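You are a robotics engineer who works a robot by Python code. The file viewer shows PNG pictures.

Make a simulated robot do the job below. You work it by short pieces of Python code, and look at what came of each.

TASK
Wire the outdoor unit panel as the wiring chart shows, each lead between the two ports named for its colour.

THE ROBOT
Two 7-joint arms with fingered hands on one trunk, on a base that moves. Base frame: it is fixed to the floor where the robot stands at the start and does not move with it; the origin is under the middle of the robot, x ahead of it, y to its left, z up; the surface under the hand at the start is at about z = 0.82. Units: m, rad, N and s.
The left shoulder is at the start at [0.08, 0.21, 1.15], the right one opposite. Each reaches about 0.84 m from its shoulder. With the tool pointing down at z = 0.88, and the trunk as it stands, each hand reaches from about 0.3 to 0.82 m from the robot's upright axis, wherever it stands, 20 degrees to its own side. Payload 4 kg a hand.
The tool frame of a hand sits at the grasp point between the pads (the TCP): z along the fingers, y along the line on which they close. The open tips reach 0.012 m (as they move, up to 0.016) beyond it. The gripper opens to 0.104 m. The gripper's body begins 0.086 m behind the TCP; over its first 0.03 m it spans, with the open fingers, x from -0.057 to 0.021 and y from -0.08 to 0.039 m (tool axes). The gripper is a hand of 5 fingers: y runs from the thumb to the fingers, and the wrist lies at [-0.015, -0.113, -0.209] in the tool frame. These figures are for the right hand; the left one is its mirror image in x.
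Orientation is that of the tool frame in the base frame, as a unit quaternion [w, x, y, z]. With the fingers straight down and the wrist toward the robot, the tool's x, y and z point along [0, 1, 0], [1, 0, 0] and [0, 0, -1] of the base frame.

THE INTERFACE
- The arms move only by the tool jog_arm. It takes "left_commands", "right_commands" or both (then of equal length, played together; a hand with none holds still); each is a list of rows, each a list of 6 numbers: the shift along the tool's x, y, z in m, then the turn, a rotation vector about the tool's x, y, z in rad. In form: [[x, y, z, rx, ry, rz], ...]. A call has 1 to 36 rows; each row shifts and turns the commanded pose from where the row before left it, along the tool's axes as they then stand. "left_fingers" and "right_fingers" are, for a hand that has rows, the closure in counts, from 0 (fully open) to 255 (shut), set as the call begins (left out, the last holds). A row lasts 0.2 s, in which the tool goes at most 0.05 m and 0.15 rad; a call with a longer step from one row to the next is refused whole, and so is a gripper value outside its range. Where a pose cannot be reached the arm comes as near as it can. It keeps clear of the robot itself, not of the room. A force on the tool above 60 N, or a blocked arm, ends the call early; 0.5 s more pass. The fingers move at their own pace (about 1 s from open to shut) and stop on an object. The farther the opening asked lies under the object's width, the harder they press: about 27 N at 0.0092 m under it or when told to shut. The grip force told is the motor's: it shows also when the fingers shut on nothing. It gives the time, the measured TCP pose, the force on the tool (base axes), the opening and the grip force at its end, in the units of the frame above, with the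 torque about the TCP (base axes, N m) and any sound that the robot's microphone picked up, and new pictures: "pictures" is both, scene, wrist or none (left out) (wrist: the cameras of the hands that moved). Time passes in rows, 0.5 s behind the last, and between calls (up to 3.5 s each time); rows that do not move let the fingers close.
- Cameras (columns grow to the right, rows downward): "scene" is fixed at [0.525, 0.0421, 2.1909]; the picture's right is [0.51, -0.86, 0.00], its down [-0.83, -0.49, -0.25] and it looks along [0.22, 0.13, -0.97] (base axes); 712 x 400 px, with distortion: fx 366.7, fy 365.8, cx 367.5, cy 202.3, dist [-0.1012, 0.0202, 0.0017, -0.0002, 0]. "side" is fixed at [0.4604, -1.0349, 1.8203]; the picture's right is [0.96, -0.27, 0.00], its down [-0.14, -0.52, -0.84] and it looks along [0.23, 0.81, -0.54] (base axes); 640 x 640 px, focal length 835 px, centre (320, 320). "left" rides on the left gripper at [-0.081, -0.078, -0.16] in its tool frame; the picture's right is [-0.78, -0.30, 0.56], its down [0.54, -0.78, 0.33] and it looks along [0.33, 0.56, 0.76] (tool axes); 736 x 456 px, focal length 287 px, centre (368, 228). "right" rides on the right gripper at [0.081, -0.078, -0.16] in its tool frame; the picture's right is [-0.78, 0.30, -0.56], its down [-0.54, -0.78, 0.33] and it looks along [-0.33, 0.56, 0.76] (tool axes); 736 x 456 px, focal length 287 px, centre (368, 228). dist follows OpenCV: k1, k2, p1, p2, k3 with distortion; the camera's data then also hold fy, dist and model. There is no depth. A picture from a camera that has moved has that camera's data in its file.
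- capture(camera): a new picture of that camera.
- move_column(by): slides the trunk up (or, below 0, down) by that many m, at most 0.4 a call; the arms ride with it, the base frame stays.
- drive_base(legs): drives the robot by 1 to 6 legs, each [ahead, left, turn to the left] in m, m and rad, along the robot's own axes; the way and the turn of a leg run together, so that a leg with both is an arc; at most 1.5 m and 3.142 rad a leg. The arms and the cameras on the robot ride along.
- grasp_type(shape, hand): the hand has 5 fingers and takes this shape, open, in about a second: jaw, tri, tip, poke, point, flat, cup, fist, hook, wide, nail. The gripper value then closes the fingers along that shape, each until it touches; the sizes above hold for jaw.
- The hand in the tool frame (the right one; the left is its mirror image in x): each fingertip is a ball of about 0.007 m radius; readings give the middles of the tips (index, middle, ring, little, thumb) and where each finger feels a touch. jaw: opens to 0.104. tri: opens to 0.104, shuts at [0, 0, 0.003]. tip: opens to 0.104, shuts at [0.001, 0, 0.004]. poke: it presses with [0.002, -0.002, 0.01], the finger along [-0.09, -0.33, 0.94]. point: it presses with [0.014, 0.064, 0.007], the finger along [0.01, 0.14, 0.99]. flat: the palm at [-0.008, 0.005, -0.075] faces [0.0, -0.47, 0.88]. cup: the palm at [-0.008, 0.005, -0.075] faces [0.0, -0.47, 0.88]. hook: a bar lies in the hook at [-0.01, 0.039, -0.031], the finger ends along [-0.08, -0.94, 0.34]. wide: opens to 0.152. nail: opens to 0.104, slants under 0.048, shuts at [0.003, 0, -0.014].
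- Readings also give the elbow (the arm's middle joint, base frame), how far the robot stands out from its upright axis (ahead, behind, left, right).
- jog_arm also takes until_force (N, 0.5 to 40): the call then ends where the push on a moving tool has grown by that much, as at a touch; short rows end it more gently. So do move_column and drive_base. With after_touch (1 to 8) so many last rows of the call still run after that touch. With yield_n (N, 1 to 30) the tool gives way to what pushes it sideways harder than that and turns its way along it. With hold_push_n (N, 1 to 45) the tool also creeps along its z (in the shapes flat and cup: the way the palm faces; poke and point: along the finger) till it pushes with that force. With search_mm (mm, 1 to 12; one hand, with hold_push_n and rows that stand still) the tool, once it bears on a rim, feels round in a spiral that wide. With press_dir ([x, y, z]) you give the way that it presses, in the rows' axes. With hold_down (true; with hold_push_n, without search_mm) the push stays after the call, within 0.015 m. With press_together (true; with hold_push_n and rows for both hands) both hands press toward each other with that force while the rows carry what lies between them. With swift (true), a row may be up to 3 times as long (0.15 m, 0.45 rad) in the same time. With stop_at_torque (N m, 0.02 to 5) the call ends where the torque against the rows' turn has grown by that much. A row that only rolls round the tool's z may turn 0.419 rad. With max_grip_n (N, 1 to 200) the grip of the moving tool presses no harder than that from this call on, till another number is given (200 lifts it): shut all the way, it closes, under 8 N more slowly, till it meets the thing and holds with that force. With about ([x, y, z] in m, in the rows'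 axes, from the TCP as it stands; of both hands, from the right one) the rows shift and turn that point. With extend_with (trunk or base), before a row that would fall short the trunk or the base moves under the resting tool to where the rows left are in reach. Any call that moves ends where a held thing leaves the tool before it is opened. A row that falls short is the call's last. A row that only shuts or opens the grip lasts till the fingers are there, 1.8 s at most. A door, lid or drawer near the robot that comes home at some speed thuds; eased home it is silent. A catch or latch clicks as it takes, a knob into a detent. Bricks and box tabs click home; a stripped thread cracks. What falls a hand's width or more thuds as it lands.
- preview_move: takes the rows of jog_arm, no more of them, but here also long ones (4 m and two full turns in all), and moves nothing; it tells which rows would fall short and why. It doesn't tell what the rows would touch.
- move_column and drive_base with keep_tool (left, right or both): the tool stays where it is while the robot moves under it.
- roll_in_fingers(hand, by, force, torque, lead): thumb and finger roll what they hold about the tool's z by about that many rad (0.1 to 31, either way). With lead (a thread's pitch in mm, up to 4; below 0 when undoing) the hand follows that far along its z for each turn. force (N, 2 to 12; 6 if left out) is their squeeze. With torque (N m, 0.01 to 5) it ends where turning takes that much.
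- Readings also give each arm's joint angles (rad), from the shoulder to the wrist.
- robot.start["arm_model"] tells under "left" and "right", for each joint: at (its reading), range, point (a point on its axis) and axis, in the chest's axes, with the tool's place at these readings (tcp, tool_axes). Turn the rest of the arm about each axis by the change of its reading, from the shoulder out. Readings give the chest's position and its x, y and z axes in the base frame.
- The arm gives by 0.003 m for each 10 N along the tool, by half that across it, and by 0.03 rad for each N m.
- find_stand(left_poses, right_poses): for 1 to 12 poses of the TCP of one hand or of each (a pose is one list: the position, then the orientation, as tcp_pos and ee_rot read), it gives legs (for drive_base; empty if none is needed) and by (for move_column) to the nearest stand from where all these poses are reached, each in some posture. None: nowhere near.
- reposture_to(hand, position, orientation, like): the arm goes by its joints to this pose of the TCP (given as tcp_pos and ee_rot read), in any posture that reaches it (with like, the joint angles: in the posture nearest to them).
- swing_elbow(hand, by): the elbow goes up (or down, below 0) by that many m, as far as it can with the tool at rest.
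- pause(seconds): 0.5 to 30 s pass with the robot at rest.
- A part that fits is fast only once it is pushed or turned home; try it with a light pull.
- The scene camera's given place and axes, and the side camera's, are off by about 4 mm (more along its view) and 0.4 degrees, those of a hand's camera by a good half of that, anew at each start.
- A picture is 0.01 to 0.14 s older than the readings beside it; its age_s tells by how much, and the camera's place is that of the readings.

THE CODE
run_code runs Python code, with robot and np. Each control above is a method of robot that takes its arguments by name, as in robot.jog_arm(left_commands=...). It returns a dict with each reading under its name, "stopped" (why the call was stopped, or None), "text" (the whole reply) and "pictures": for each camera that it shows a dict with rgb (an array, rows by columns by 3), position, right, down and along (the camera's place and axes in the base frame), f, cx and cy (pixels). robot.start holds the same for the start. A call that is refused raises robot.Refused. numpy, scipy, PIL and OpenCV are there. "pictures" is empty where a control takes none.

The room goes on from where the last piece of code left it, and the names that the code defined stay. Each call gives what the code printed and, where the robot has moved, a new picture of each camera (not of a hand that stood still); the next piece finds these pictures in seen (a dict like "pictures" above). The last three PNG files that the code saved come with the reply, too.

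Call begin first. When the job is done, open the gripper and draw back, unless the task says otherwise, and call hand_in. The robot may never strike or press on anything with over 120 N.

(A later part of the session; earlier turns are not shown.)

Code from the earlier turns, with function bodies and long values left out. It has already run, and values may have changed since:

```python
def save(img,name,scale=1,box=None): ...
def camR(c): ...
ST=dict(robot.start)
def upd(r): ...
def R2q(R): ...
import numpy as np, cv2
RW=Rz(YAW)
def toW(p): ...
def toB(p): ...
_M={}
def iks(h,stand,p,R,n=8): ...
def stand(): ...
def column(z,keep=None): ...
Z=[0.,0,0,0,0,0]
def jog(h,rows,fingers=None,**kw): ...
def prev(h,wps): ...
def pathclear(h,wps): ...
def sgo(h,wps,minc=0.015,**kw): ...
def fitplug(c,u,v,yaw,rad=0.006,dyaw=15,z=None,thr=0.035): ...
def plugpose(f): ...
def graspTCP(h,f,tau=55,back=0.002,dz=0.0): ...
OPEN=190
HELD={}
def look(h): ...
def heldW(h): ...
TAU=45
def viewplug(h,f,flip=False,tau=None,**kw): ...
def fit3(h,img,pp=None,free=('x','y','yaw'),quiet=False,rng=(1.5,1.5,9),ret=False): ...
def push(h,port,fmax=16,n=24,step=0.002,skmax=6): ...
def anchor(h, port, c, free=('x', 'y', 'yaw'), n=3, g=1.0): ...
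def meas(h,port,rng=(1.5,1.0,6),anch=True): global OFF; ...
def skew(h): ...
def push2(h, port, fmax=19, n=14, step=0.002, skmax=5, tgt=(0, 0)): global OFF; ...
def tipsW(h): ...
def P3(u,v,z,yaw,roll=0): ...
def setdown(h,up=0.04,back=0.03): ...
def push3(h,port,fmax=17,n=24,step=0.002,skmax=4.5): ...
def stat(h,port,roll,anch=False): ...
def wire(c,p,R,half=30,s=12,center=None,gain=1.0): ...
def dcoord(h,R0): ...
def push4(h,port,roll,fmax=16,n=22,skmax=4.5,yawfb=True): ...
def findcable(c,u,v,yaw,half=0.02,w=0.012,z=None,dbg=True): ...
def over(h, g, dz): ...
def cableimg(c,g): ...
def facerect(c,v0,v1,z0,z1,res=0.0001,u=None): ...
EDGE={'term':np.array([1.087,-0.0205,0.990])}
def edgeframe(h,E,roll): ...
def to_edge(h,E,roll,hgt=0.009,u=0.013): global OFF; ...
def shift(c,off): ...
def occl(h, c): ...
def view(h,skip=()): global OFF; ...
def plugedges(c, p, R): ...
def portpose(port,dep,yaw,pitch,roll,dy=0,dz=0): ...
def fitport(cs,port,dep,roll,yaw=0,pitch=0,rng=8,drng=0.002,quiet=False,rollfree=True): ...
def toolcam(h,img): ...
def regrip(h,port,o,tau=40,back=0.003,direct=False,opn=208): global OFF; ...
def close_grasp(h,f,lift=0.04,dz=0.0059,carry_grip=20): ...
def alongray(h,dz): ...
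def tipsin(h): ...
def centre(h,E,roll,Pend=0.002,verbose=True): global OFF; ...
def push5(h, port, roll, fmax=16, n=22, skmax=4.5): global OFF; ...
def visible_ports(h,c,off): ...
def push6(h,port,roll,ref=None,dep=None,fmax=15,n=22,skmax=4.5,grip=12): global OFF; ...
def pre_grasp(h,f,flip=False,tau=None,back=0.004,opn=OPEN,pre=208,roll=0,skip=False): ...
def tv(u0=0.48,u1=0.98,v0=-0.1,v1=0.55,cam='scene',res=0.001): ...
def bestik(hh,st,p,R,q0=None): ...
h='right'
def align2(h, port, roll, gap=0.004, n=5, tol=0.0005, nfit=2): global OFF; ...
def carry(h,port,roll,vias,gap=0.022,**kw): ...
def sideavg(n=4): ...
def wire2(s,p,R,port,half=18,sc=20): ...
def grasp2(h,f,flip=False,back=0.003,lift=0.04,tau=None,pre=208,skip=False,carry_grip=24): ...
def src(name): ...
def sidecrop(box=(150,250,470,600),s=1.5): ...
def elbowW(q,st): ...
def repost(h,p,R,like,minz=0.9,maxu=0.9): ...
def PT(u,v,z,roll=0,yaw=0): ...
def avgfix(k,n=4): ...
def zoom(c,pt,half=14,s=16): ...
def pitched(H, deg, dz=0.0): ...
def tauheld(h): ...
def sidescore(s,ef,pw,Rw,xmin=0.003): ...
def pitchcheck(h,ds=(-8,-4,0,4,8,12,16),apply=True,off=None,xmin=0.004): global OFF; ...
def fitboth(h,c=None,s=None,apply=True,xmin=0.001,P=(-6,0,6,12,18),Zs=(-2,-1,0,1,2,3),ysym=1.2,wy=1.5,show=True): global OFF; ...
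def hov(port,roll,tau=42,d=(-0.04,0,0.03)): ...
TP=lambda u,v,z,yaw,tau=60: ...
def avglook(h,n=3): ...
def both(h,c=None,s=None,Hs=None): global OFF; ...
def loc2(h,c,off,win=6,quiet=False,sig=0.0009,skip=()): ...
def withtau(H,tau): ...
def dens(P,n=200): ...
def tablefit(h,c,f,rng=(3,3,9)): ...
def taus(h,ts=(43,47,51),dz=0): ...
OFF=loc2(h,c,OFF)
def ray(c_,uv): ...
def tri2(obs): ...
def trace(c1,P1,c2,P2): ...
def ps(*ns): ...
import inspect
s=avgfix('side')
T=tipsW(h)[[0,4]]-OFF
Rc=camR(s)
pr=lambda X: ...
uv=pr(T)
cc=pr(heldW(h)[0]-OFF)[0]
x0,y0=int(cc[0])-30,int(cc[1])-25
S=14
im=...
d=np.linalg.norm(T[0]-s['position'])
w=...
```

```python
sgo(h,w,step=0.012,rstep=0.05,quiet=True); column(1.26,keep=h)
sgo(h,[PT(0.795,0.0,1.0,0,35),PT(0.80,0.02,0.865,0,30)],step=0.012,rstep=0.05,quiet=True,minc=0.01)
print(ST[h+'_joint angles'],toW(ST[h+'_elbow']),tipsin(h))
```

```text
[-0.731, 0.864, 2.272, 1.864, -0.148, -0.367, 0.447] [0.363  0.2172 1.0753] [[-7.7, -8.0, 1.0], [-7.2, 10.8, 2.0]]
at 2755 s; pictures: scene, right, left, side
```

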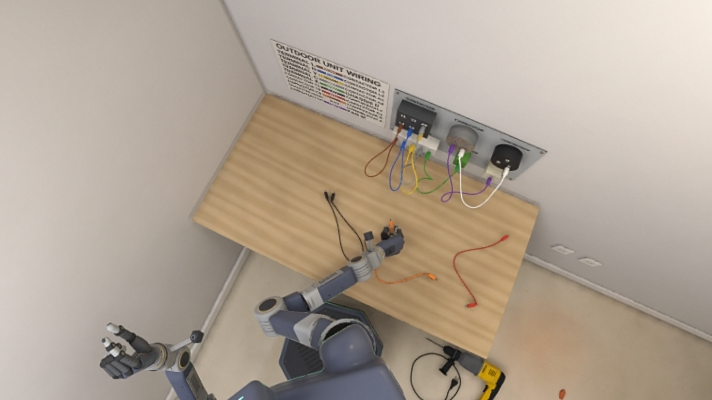

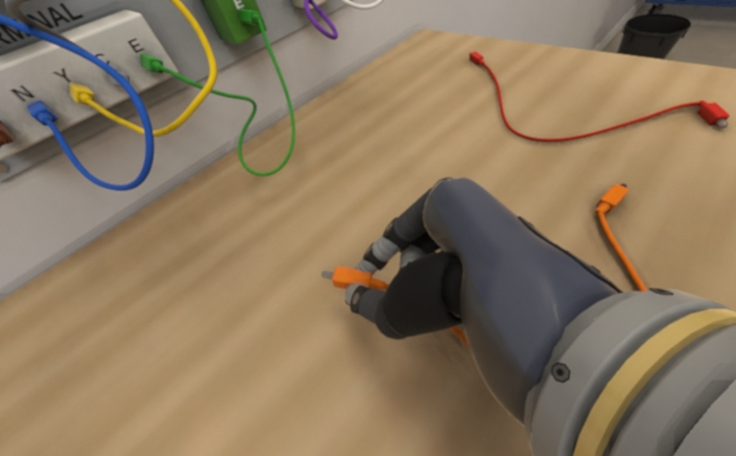

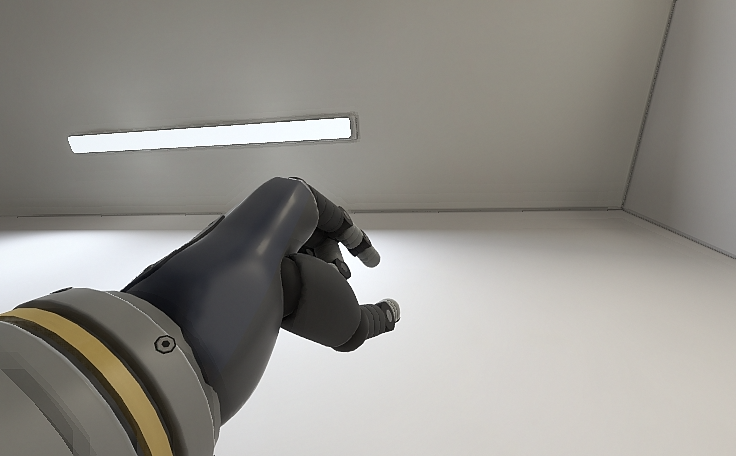

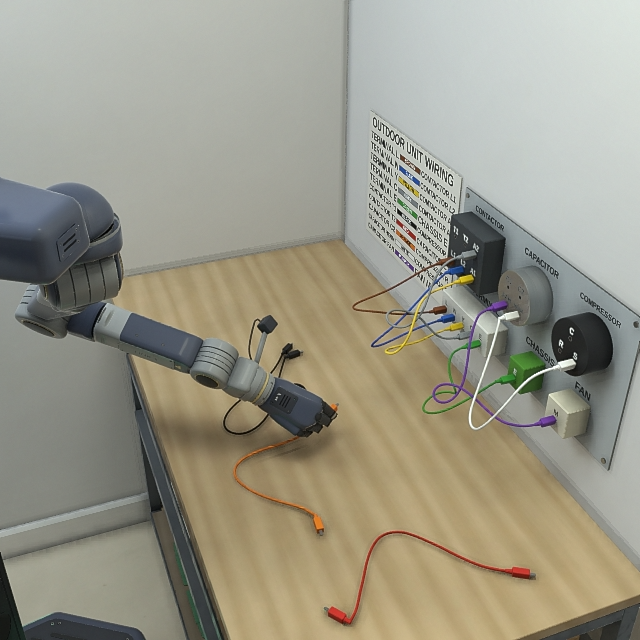

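```python
ps('repost','iks')
setdown(h,up=0.05,back=0.045); jog(h,[Z]*2,fingers=OPEN)
c=look(h); f=tuple(round(float(x),4) for x in fitplug(c,0.80,0.02,30)); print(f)
save(wire(c,*plugpose(f),half=40,s=6),'a.png')
```

```text
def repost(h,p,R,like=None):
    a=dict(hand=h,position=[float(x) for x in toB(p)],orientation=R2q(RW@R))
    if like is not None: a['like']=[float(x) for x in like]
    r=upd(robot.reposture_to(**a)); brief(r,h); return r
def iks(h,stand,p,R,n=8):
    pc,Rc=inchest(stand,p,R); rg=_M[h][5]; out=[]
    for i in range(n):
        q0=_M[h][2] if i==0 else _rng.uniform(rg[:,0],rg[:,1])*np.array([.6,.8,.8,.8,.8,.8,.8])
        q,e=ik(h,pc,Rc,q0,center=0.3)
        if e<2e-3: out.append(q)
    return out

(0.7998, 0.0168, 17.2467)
at 2765 s; pictures: scene, right, side, a.png
```

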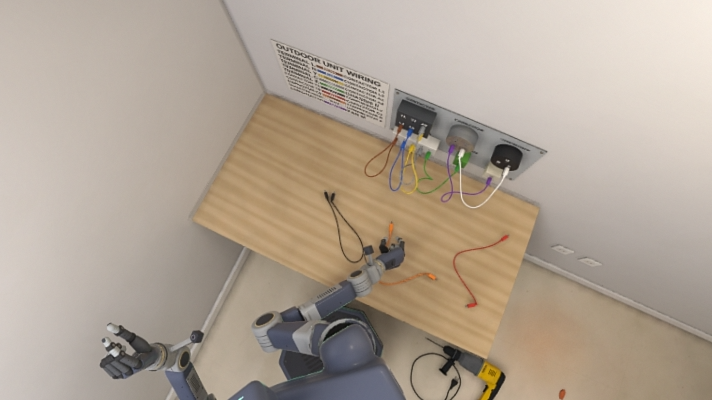

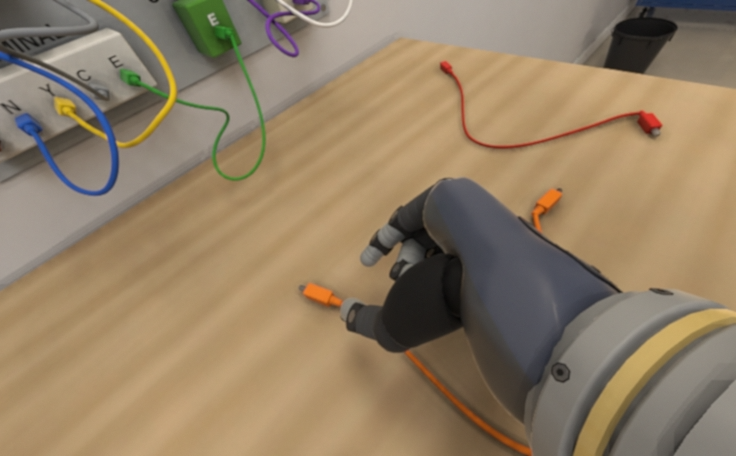

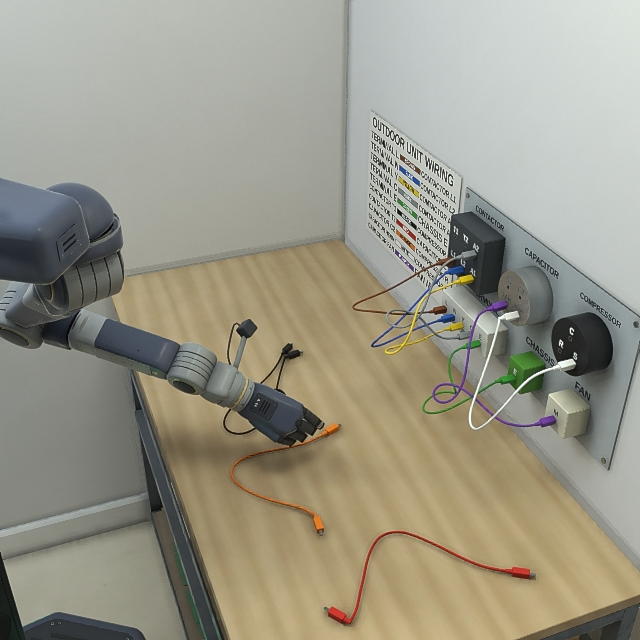

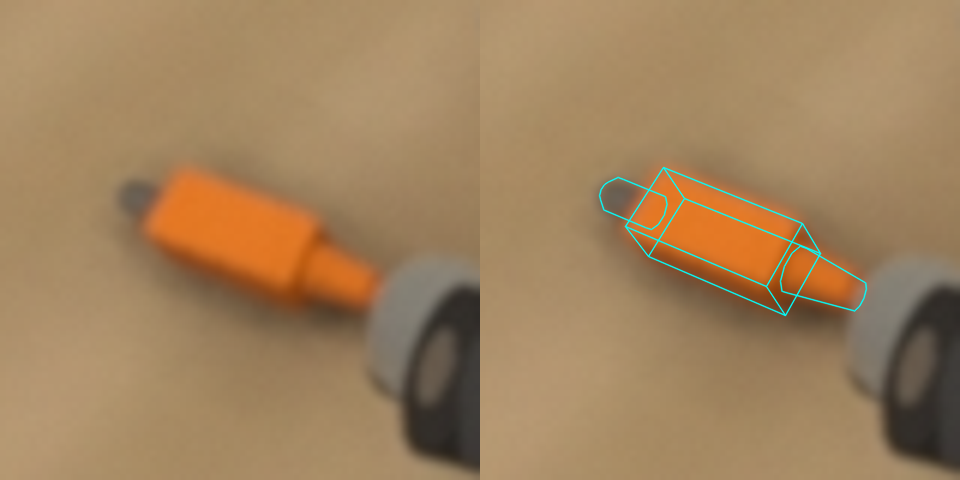

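```python
print(TAU); p,R=graspTCP(h,f,TAU); pv=p+[0.0,0,0.16]
sgo(h,[(pv,R)],quiet=True); print(ST[h+'_joint angles'],toW(ST[h+'_elbow']))
print(stand()); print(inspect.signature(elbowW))
for q in iks(h,stand(),pv,R,n=10): print(q.round(2),np.round(elbowW(h,stand(),q),2))
```

```text
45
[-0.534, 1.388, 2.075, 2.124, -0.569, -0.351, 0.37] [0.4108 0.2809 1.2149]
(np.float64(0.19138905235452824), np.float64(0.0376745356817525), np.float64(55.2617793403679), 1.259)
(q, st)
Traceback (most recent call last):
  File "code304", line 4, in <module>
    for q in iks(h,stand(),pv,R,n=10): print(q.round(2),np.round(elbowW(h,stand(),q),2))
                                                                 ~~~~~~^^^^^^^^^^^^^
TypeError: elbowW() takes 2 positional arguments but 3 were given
at 2766 s; pictures: scene, right, side
```

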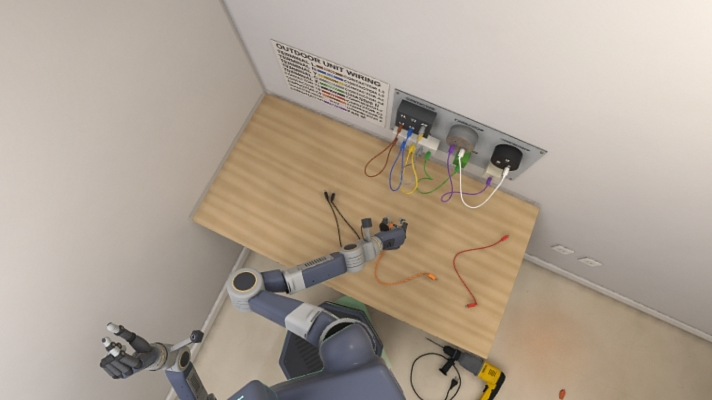

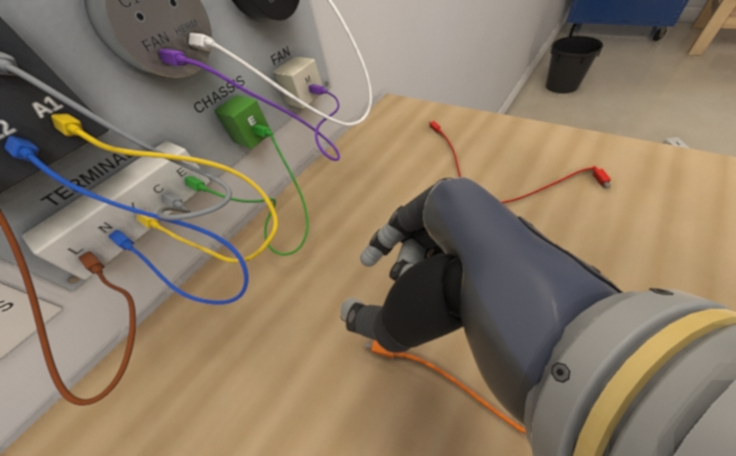

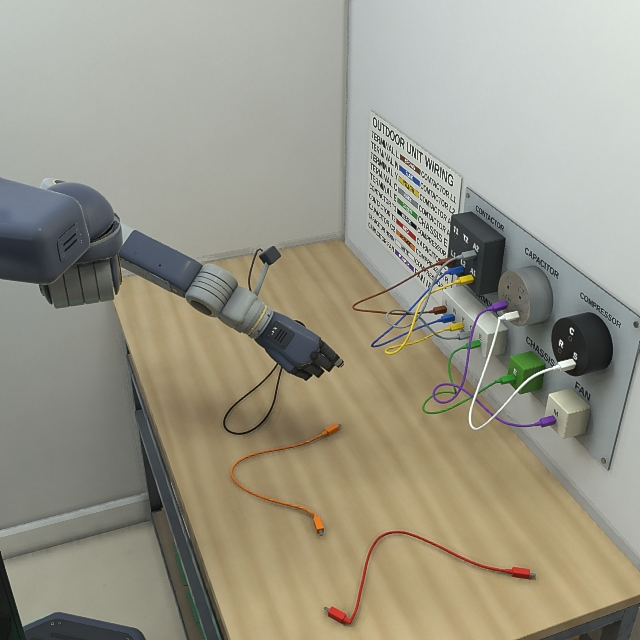

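```python
print(_M[h][5].round(2))
for q in iks(h,stand(),pv,R,n=14): print(q.round(2),np.round(elbowW(q,stand()),2))
```

```text
[[-1.87  1.87]
 [-1.15  2.16]
 [-2.57  2.57]
 [ 0.03  2.57]
 [-2.86  2.86]
 [-2.01  2.01]
 [-3.    3.  ]]
[-0.05 -0.02  0.56  2.12 -0.75 -1.45  1.83] [ 0.39 -0.03  0.96]
[-0.52  1.46  2.12  2.12 -0.43 -0.28  0.17] [0.42 0.28 1.24]
[ 0.97 -0.02 -0.45  2.12  2.38  1.44 -1.33] [ 0.38 -0.03  0.96]
[ 0.38 -0.02  0.14  2.12  2.39  1.45 -1.32] [ 0.39 -0.03  0.96]
[-0.39 -0.03  0.9   2.12  2.4   1.46 -1.3 ] [ 0.39 -0.04  0.96]
[-0.58 -0.04  1.08  2.12  2.41  1.47 -1.29] [ 0.39 -0.04  0.96]
[ 0.96 -0.02 -0.43  2.12 -0.76 -1.44  1.82] [ 0.38 -0.03  0.96]
[-0.38 -0.03  0.89  2.12  2.4   1.46 -1.3 ] [ 0.39 -0.04  0.96]
[ 0.52 -0.02 -0.    2.12 -0.75 -1.44  1.82] [ 0.39 -0.03  0.96]
[-0.9   0.6   1.78  2.12  2.19  0.99 -1.74] [0.34 0.14 1.01]
[ 0.7  -0.02 -0.17  2.12 -0.75 -1.44  1.82] [ 0.38 -0.03  0.96]
[-0.43  1.59  2.21  2.12  0.06 -0.25 -0.42] [0.45 0.28 1.28]
at 2766 s; pictures: none, as the robot has not moved
```

```python
r=upd(robot.swing_elbow(hand=h,by=-0.3)); print(ST[h+'_joint angles'],toW(ST[h+'_elbow']))
```

```text
[-1.026, 0.241, 1.712, 2.122, -0.831, -1.267, 1.632] [0.3597 0.0456 0.9718]
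at 2769 s; pictures: scene, side
```

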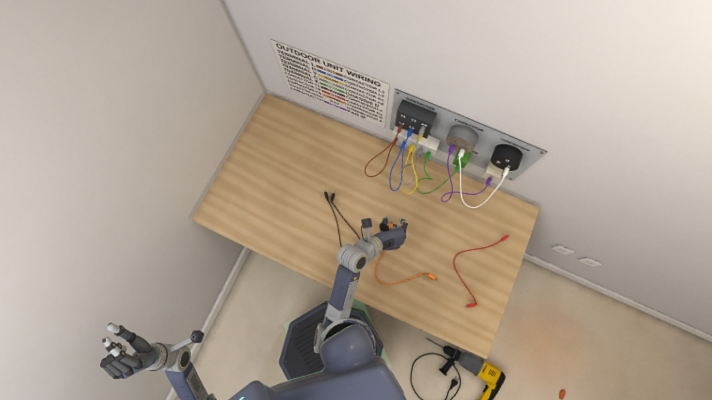

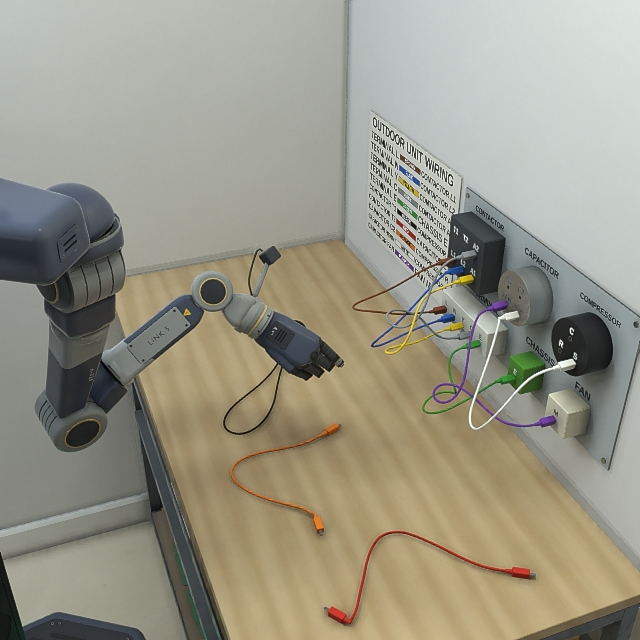

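```python
repost(h,pv,R,like=[0.3,-0.02,0.2,2.12,-0.75,-1.44,1.82]); print(ST[h+'_joint angles'],toW(ST[h+'_elbow']))
f,c=viewplug(h,f); print(ST[h+'_joint angles'],toW(ST[h+'_elbow']))
save(wire(c,*plugpose(f),half=40,s=6),'a.png')
```

```text
q1 [ 0.31 -0.02  0.21  2.12 -0.75 -1.45  1.83] e 0.0001 tcp range [0.8  0.01 0.99] [0.82 0.02 1.03] elbow [ 0.36 -0.03  0.96] [0.4  0.04 0.97]
[-1.026, 0.241, 1.712, 2.122, -0.831, -1.267, 1.632] [0.3597 0.0456 0.9718]
plug (0.8005, 0.0182, 17.2859)
[-1.381, 0.6, 2.402, 1.96, -0.951, -0.644, 1.73] [0.2711 0.1069 1.0231]
at 2771 s; pictures: scene, right, side, a.png
```

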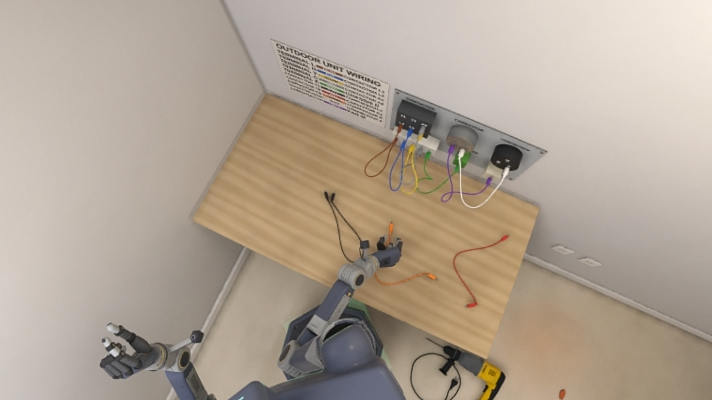

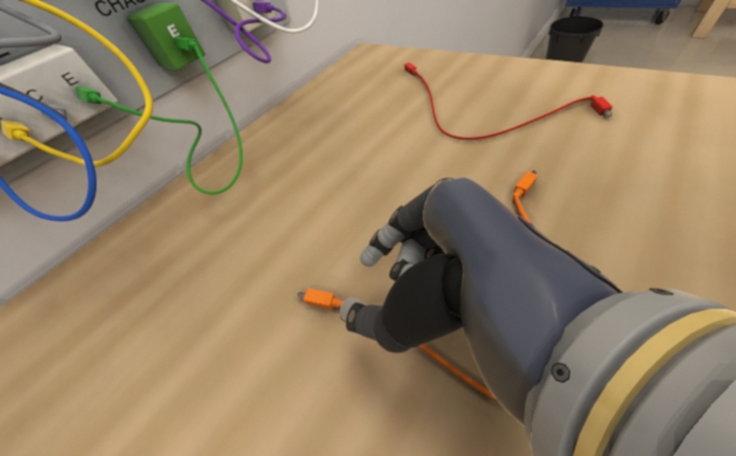

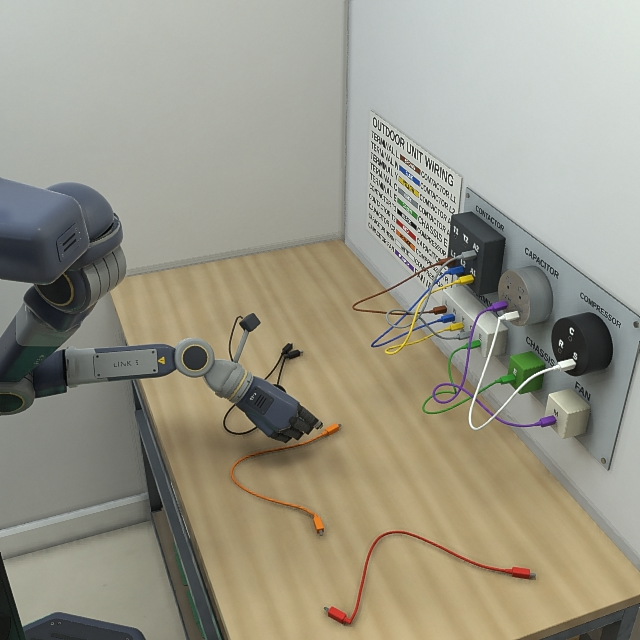

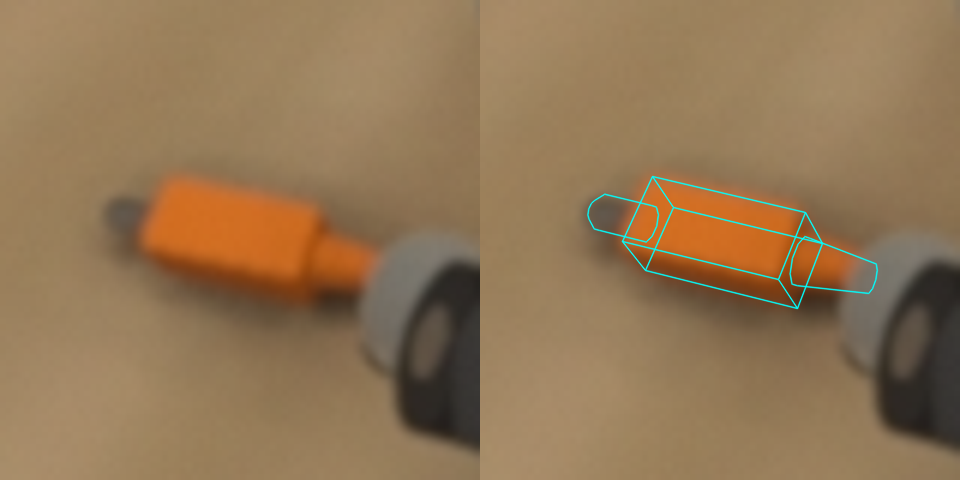

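```python
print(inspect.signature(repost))
sgo(h,[(pv,R)],quiet=True); print(ST[h+'_joint angles'],toW(ST[h+'_elbow']))
if toW(ST[h+'_elbow'])[2]>1.0: upd(robot.swing_elbow(hand=h,by=-0.2))
r=upd(robot.reposture_to(hand=h,position=[float(x) for x in toB(pv)],orientation=R2q(RW@R),like=[0.31,-0.02,0.21,2.12,-0.75,-1.45,1.83])); print(r['stopped'],ST[h+'_joint angles'],toW(ST[h+'_elbow']))
```

```text
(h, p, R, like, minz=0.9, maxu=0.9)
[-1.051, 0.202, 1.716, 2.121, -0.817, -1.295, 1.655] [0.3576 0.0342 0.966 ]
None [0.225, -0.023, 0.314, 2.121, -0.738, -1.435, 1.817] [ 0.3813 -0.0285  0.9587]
at 2775 s; pictures: scene, right, side
```

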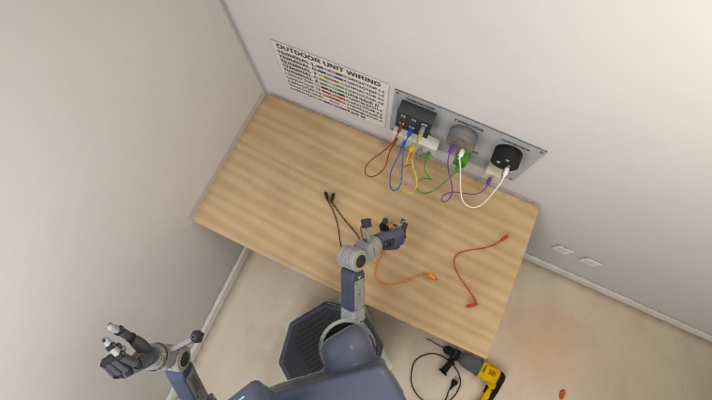

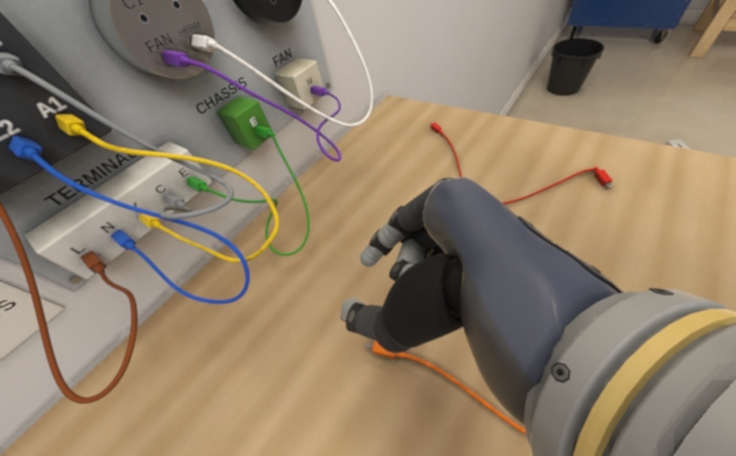

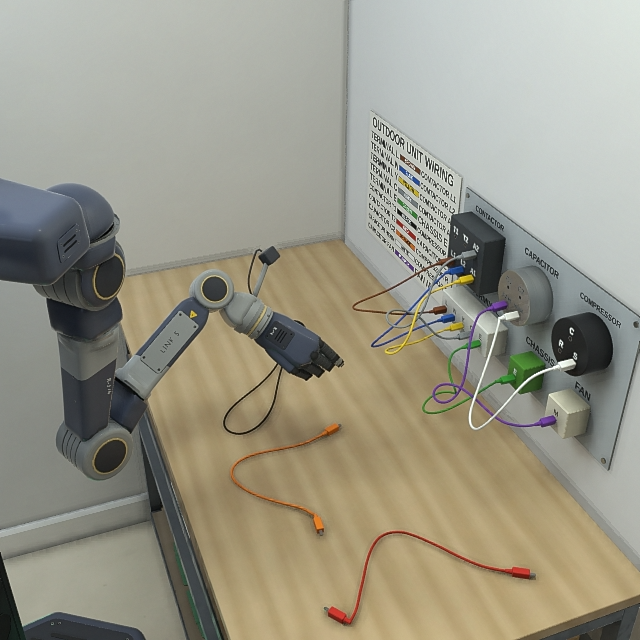

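```python
f,c=viewplug(h,f); print(ST[h+'_joint angles'],toW(ST[h+'_elbow']))
im=grasp2(h,f,back=0.004,carry_grip=20); save(im,'a.png'); print(ST[h+'_joint angles'],toW(ST[h+'_elbow']),ST[h+'_touch'],np.array(ST[h+'_fingertips'])[[0,4]]*1000)
```

```text
plug (0.7997, 0.0172, 17.3291)
[0.304, -0.342, 0.148, 1.965, -0.831, -1.175, 2.236] [ 0.3159 -0.0838  0.9841]
touch 2.1/2.3N {4: [2.0, 2.0, -10.0]} tips z [9.3 9.9]
inhand fit {'x': 0.0, 'y': -2.3, 'yaw': 2.4}
fit3 {'x': 1.4, 'y': 0.4, 'yaw': -1.9} score 0.92 n=52
fit3 {'x': 0.0, 'y': -0.3, 'yaw': 0.5} score 0.97 n=54
e 0.4 F [-0.2  0.3  0.9] g 9 tips in plug frame mm [[-5.7, -9.7, 3.7], [-5.9, 11.5, 5.5]]
[0.321, -0.197, 0.194, 1.843, -0.812, -1.138, 2.168] [ 0.3398 -0.0603  0.9654] [[0.0015, 0.0063, 0.0037], None, None, None, [0.001, -0.006, 0.0027]] [[  0.8  10.4   3.9]
 [  1.6 -10.8   2.2]]
at 2787 s; pictures: scene, right, side, a.png
```

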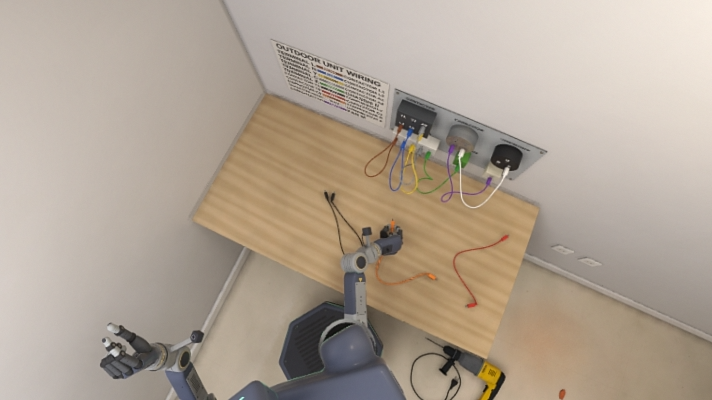

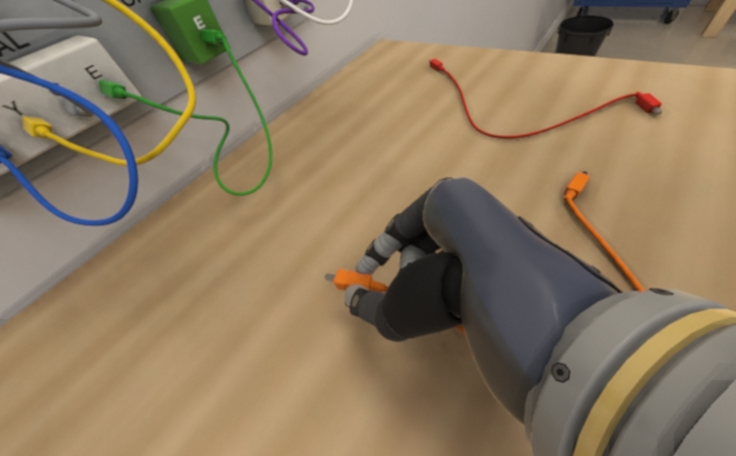

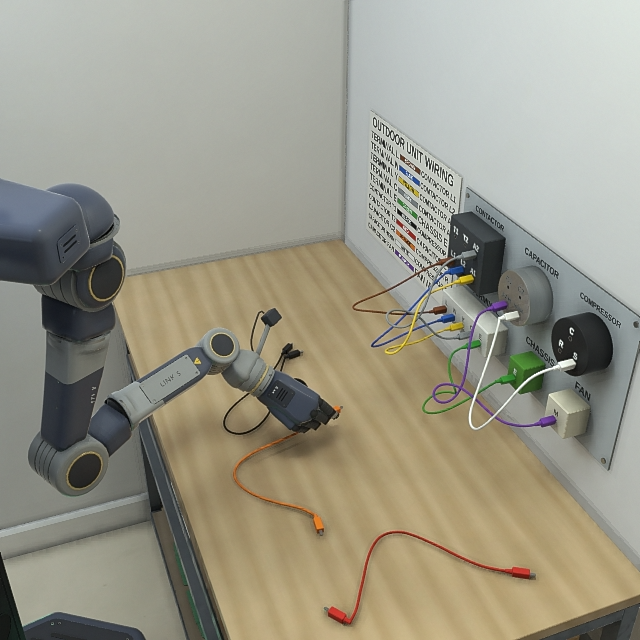

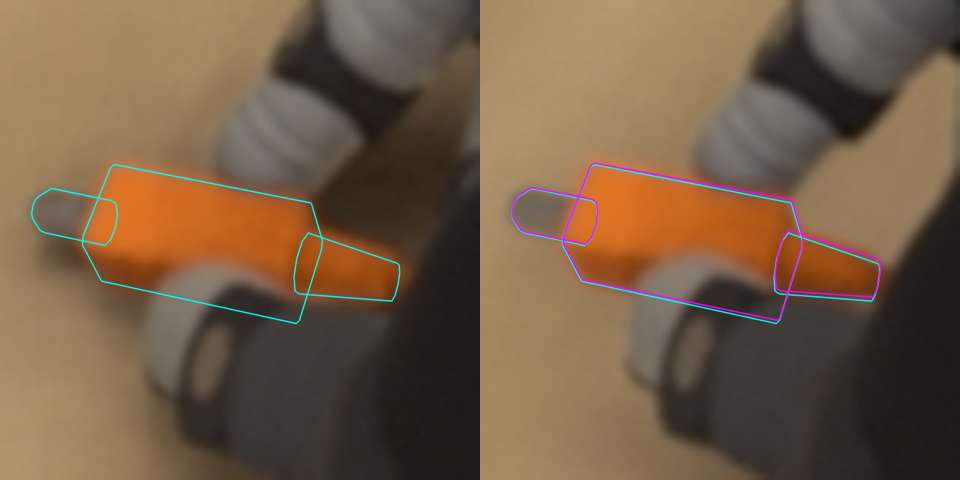

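```python
sgo(h,[PT(0.82,0.01,0.95,0,10),PT(0.86,0.0,1.06,10,0)],step=0.015,rstep=0.06,quiet=True); column(1.29,keep=h)
sgo(h,[PT(0.95,0.0,1.15,30,0),PT(1.025,0.008,1.175,45,0)],step=0.015,rstep=0.06,quiet=True,minc=0.01)
print(ST[h+'_joint angles'],toW(ST[h+'_elbow']))
c=look(h); OFF=loc2(h,c,OFF); HELD[h]=fit3(h,c['rgb']); print(tipsin(h),ST[h+'_touch'])
im=centre(h,EDGE['con'],45,Pend=0.0034); save(im,'a.png'); print(ST[h+'_touch'],np.array(ST[h+'_fingertips'])[[0,4]]*1000)
```

```text
[0.654, 1.166, 0.532, 1.279, -0.476, -1.709, 1.822] [0.6578 0.0768 1.1552]
off [-2.6 -1.2  1.7] sd [0.3 0.4 0.5] rot [-0.01  0.02 -0.13] A2:0.98/0.0 C1:0.94/0.1 C2:0.89/0.1 T1:0.97/0.1 T2:0.97/0.1
fit3 {'x': 2.3, 'y': 0.5, 'yaw': -0.8} score 1.13 n=54
[[-7.6, -9.9, 3.5], [-8.3, 12.6, 4.3]] [[0.001, 0.0057, 0.004], None, None, None, [0.0009, -0.0059, 0.0035]]
 over edge [13.5  0.6 11. ] [0.1 0. ]
 over edge [13.4 -0.3  9.6] [ 0.  -0.1]
  -0.2/8.9/0.7N -0.4/8.3/2.5N 0.0/7.7/4.4N 0.2/6.4/3.0N 0.2/5.9/2.7N -0.1/4.5/2.7N -0.2/4.3/3.0N -0.0/2.6/2.9N  slid 2.4
fit3 {'x': 1.7, 'y': -1.1, 'yaw': 3.1} score 1.18 n=62
 tips in plug frame mm [[-10.5, -8.6, 1.2], [-9.7, 14.6, 3.1]]
[[0.0017, 0.0063, 0.0041], None, None, None, [0.0018, -0.0053, 0.003]] [[  1.2  11.3   4.4]
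 [  2.1 -11.9   2.6]]
at 2824 s; pictures: scene, right, left, side, a.png
```

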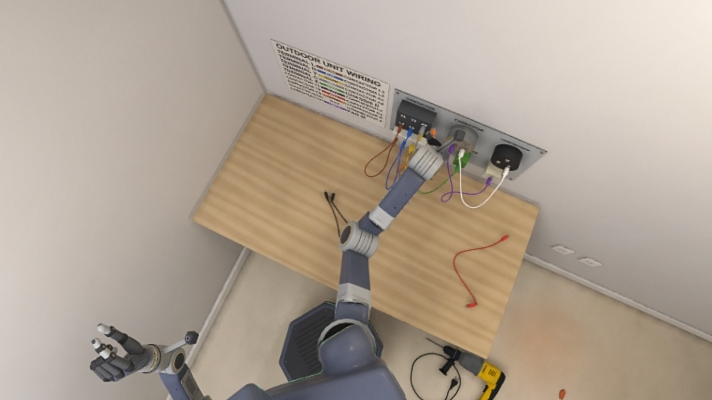

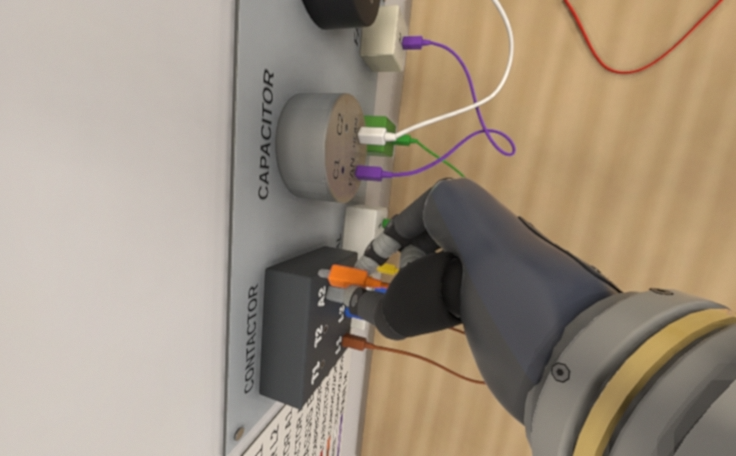

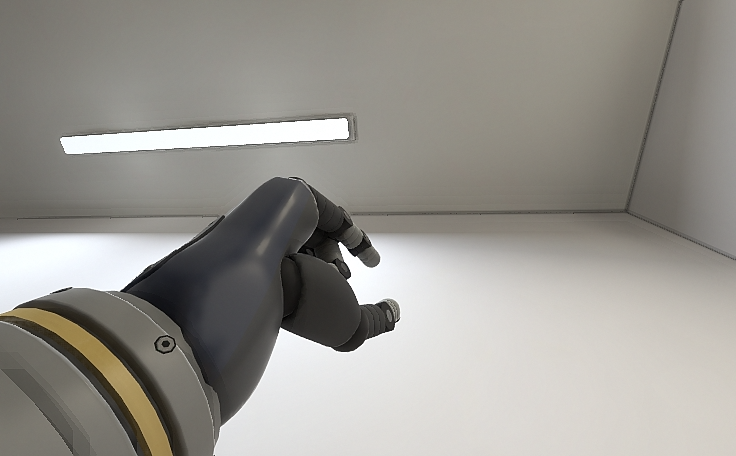

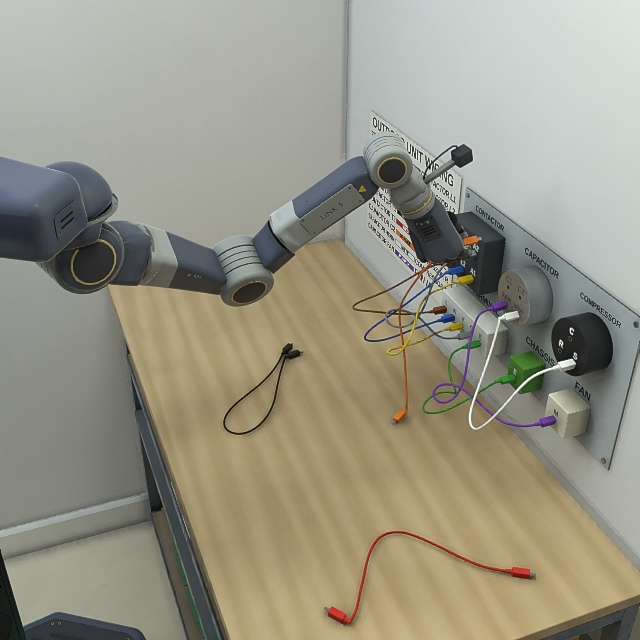

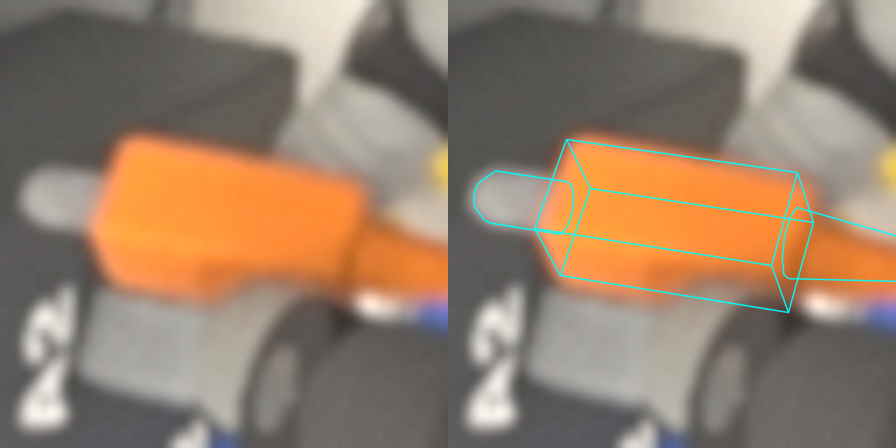

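```python
sgo(h,[PT(1.02,0.0,1.185,15,0)],step=0.01,rstep=0.05,quiet=True,minc=0.01)
H0=HELD[h]
im=fitboth(h,apply=False,P=(-6,0,6,12),Zs=(-2,0,2,4)); save(im,'a.png'); save(both(h),'b.png')
```

```text
start 6 4 cost -258.3 tau 51.8 [[-8.8, -9.2, -1.9], [-8.1, 11.7, -0.2]] tip [25.7 -1.1 21.4]
  start 12 2 cost -258.2 tau 52.6 [[-8.9, -9.1, -1.6], [-8.2, 11.7, 0.1]] tip [25.9 -1.1 21.3]
  start 6 2 cost -258.2 tau 52.2 [[-8.8, -9.2, -1.8], [-8.1, 11.7, -0.0]] tip [25.8 -1.1 21.4]
at 2829 s; pictures: scene, right, side, a.png, b.png
```

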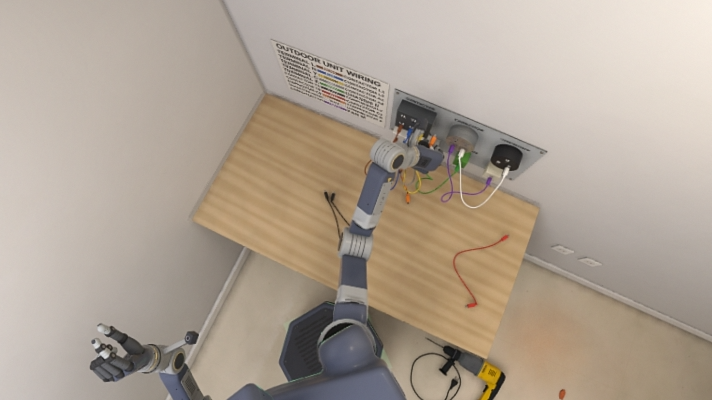

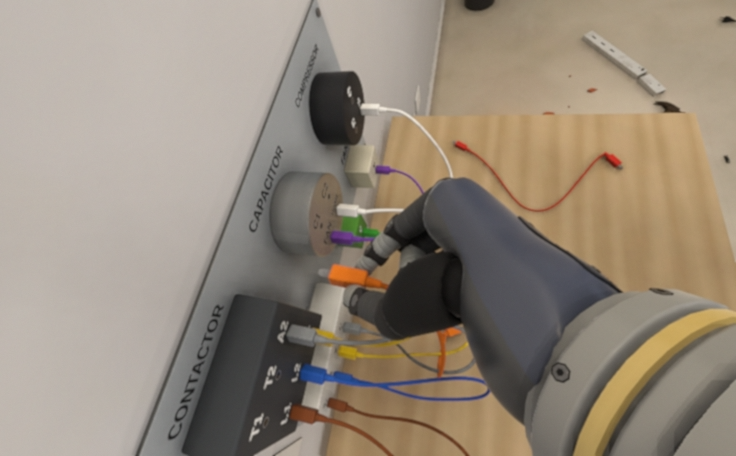

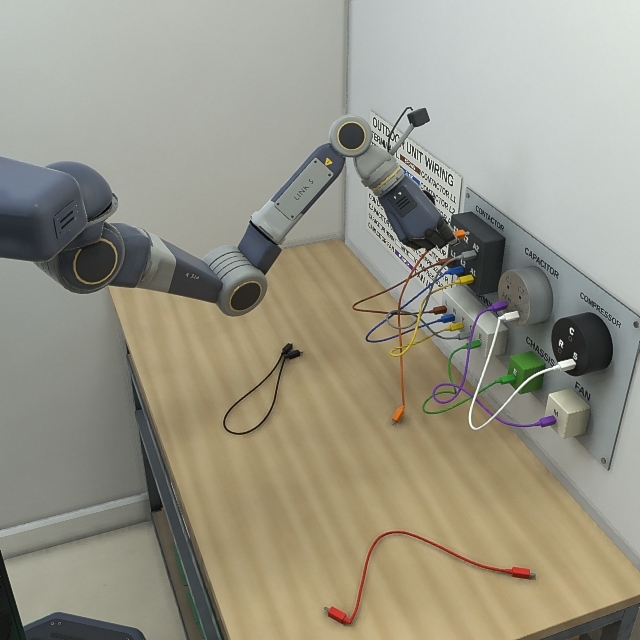

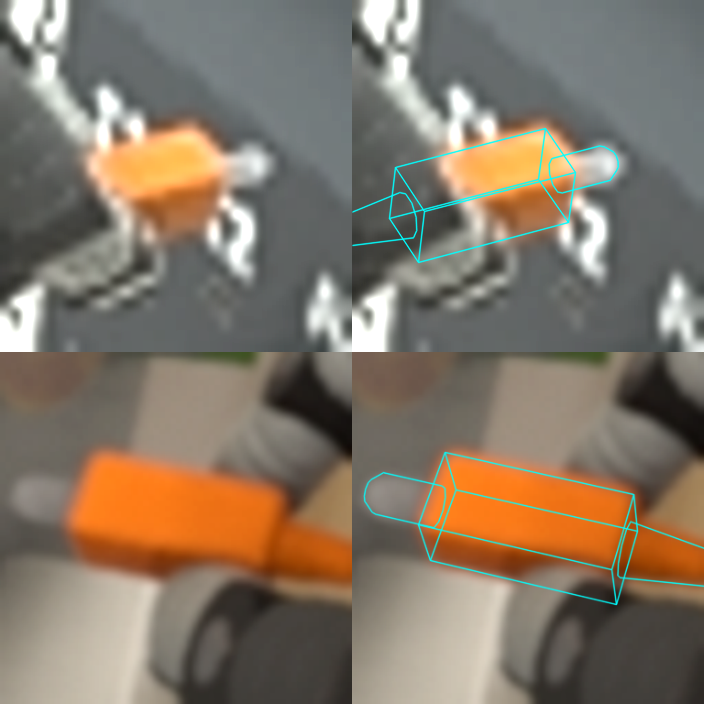

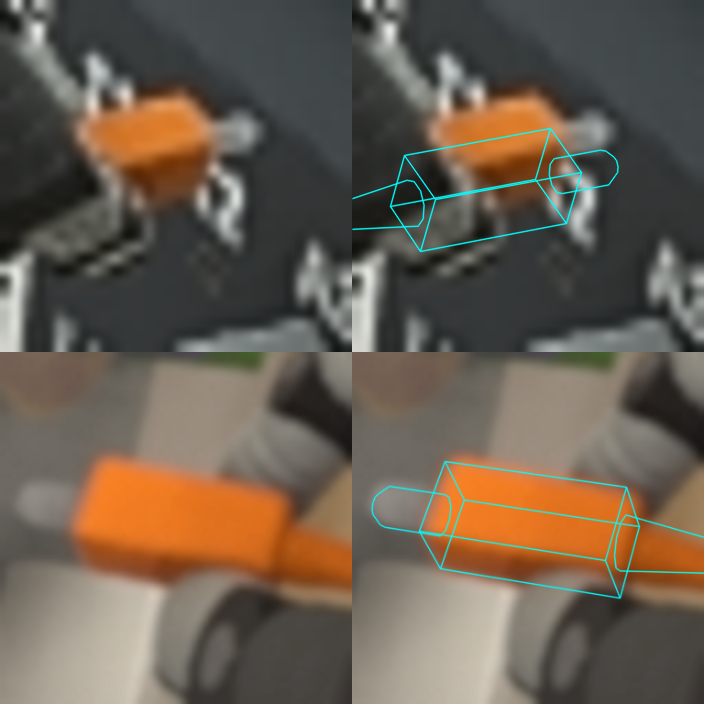

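```python
im=fitboth(h,apply=True,P=(3,6,9),Zs=(2,3,4)); print(tipsin(h))
sgo(h,[PT(0.97,-0.01,1.20,12,0),PT(0.91,-0.02,1.22,10,0)],step=0.01,rstep=0.05,quiet=True,minc=0.01); column(1.32,keep=h)
sgo(h,[PT(0.89,-0.03,1.26,5,0)],step=0.01,rstep=0.05,quiet=True,minc=0.01); print(ST[h+'_joint angles'])
```

```text
start 6 3 cost -258.0 tau 51.2 [[-8.8, -9.2, -2.1], [-8.1, 11.7, -0.4]] tip [25.7 -1.1 21.5]
  start 3 4 cost -258.0 tau 51.8 [[-8.9, -9.2, -1.9], [-8.2, 11.7, -0.2]] tip [25.8 -1.1 21.5]
  start 9 2 cost -258.0 tau 52.2 [[-8.9, -9.1, -1.7], [-8.1, 11.8, -0.1]] tip [25.8 -1.1 21.4]
[[-8.9, -9.2, -1.9], [-8.2, 11.7, -0.2]]
[0.337, 1.107, 0.485, 1.716, -1.23, -1.812, 1.248]
at 2838 s; pictures: scene, right, left, side
```

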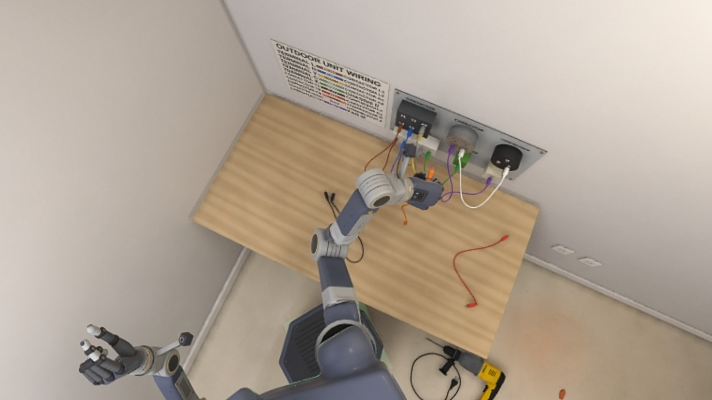

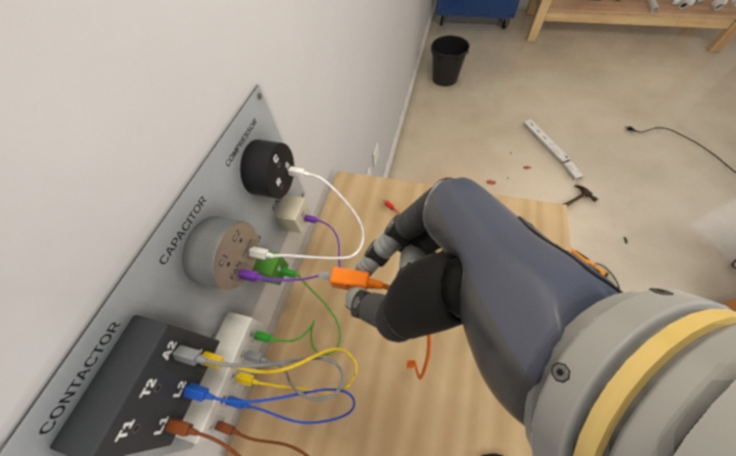

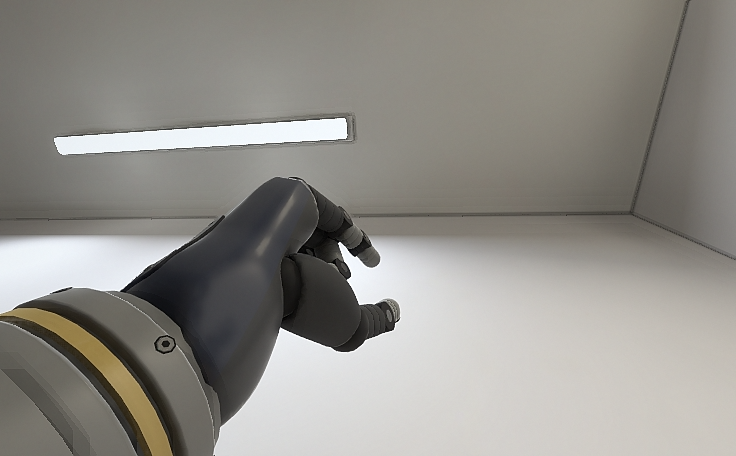

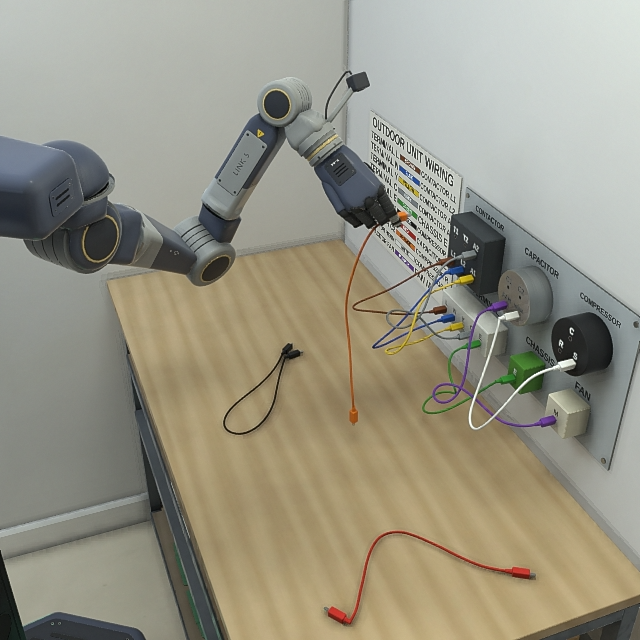

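```python
sgo(h,[PT(0.89,-0.19,1.26,0,0),PT(0.955,-0.19,1.255,0,0)],step=0.01,rstep=0.05,quiet=True,minc=0.01)
upd(robot.pause(seconds=1.5)); s=avgfix('side'); save(sidecrop((330,220,640,560),3),'a.png') if False else None
sgo(h,[PT(0.96,-0.19,1.221),PT(0.96,-0.205,1.21),PT(0.96,-0.25,1.17),PT(0.965,-0.30,1.12)],step=0.008,rstep=0.05,quiet=True,minc=0.01)
print(ST[h+'_joint angles'])
```

```text
[0.878, 0.977, 0.827, 1.347, -0.815, -1.136, 1.018]
at 2852 s; pictures: scene, right, side
```

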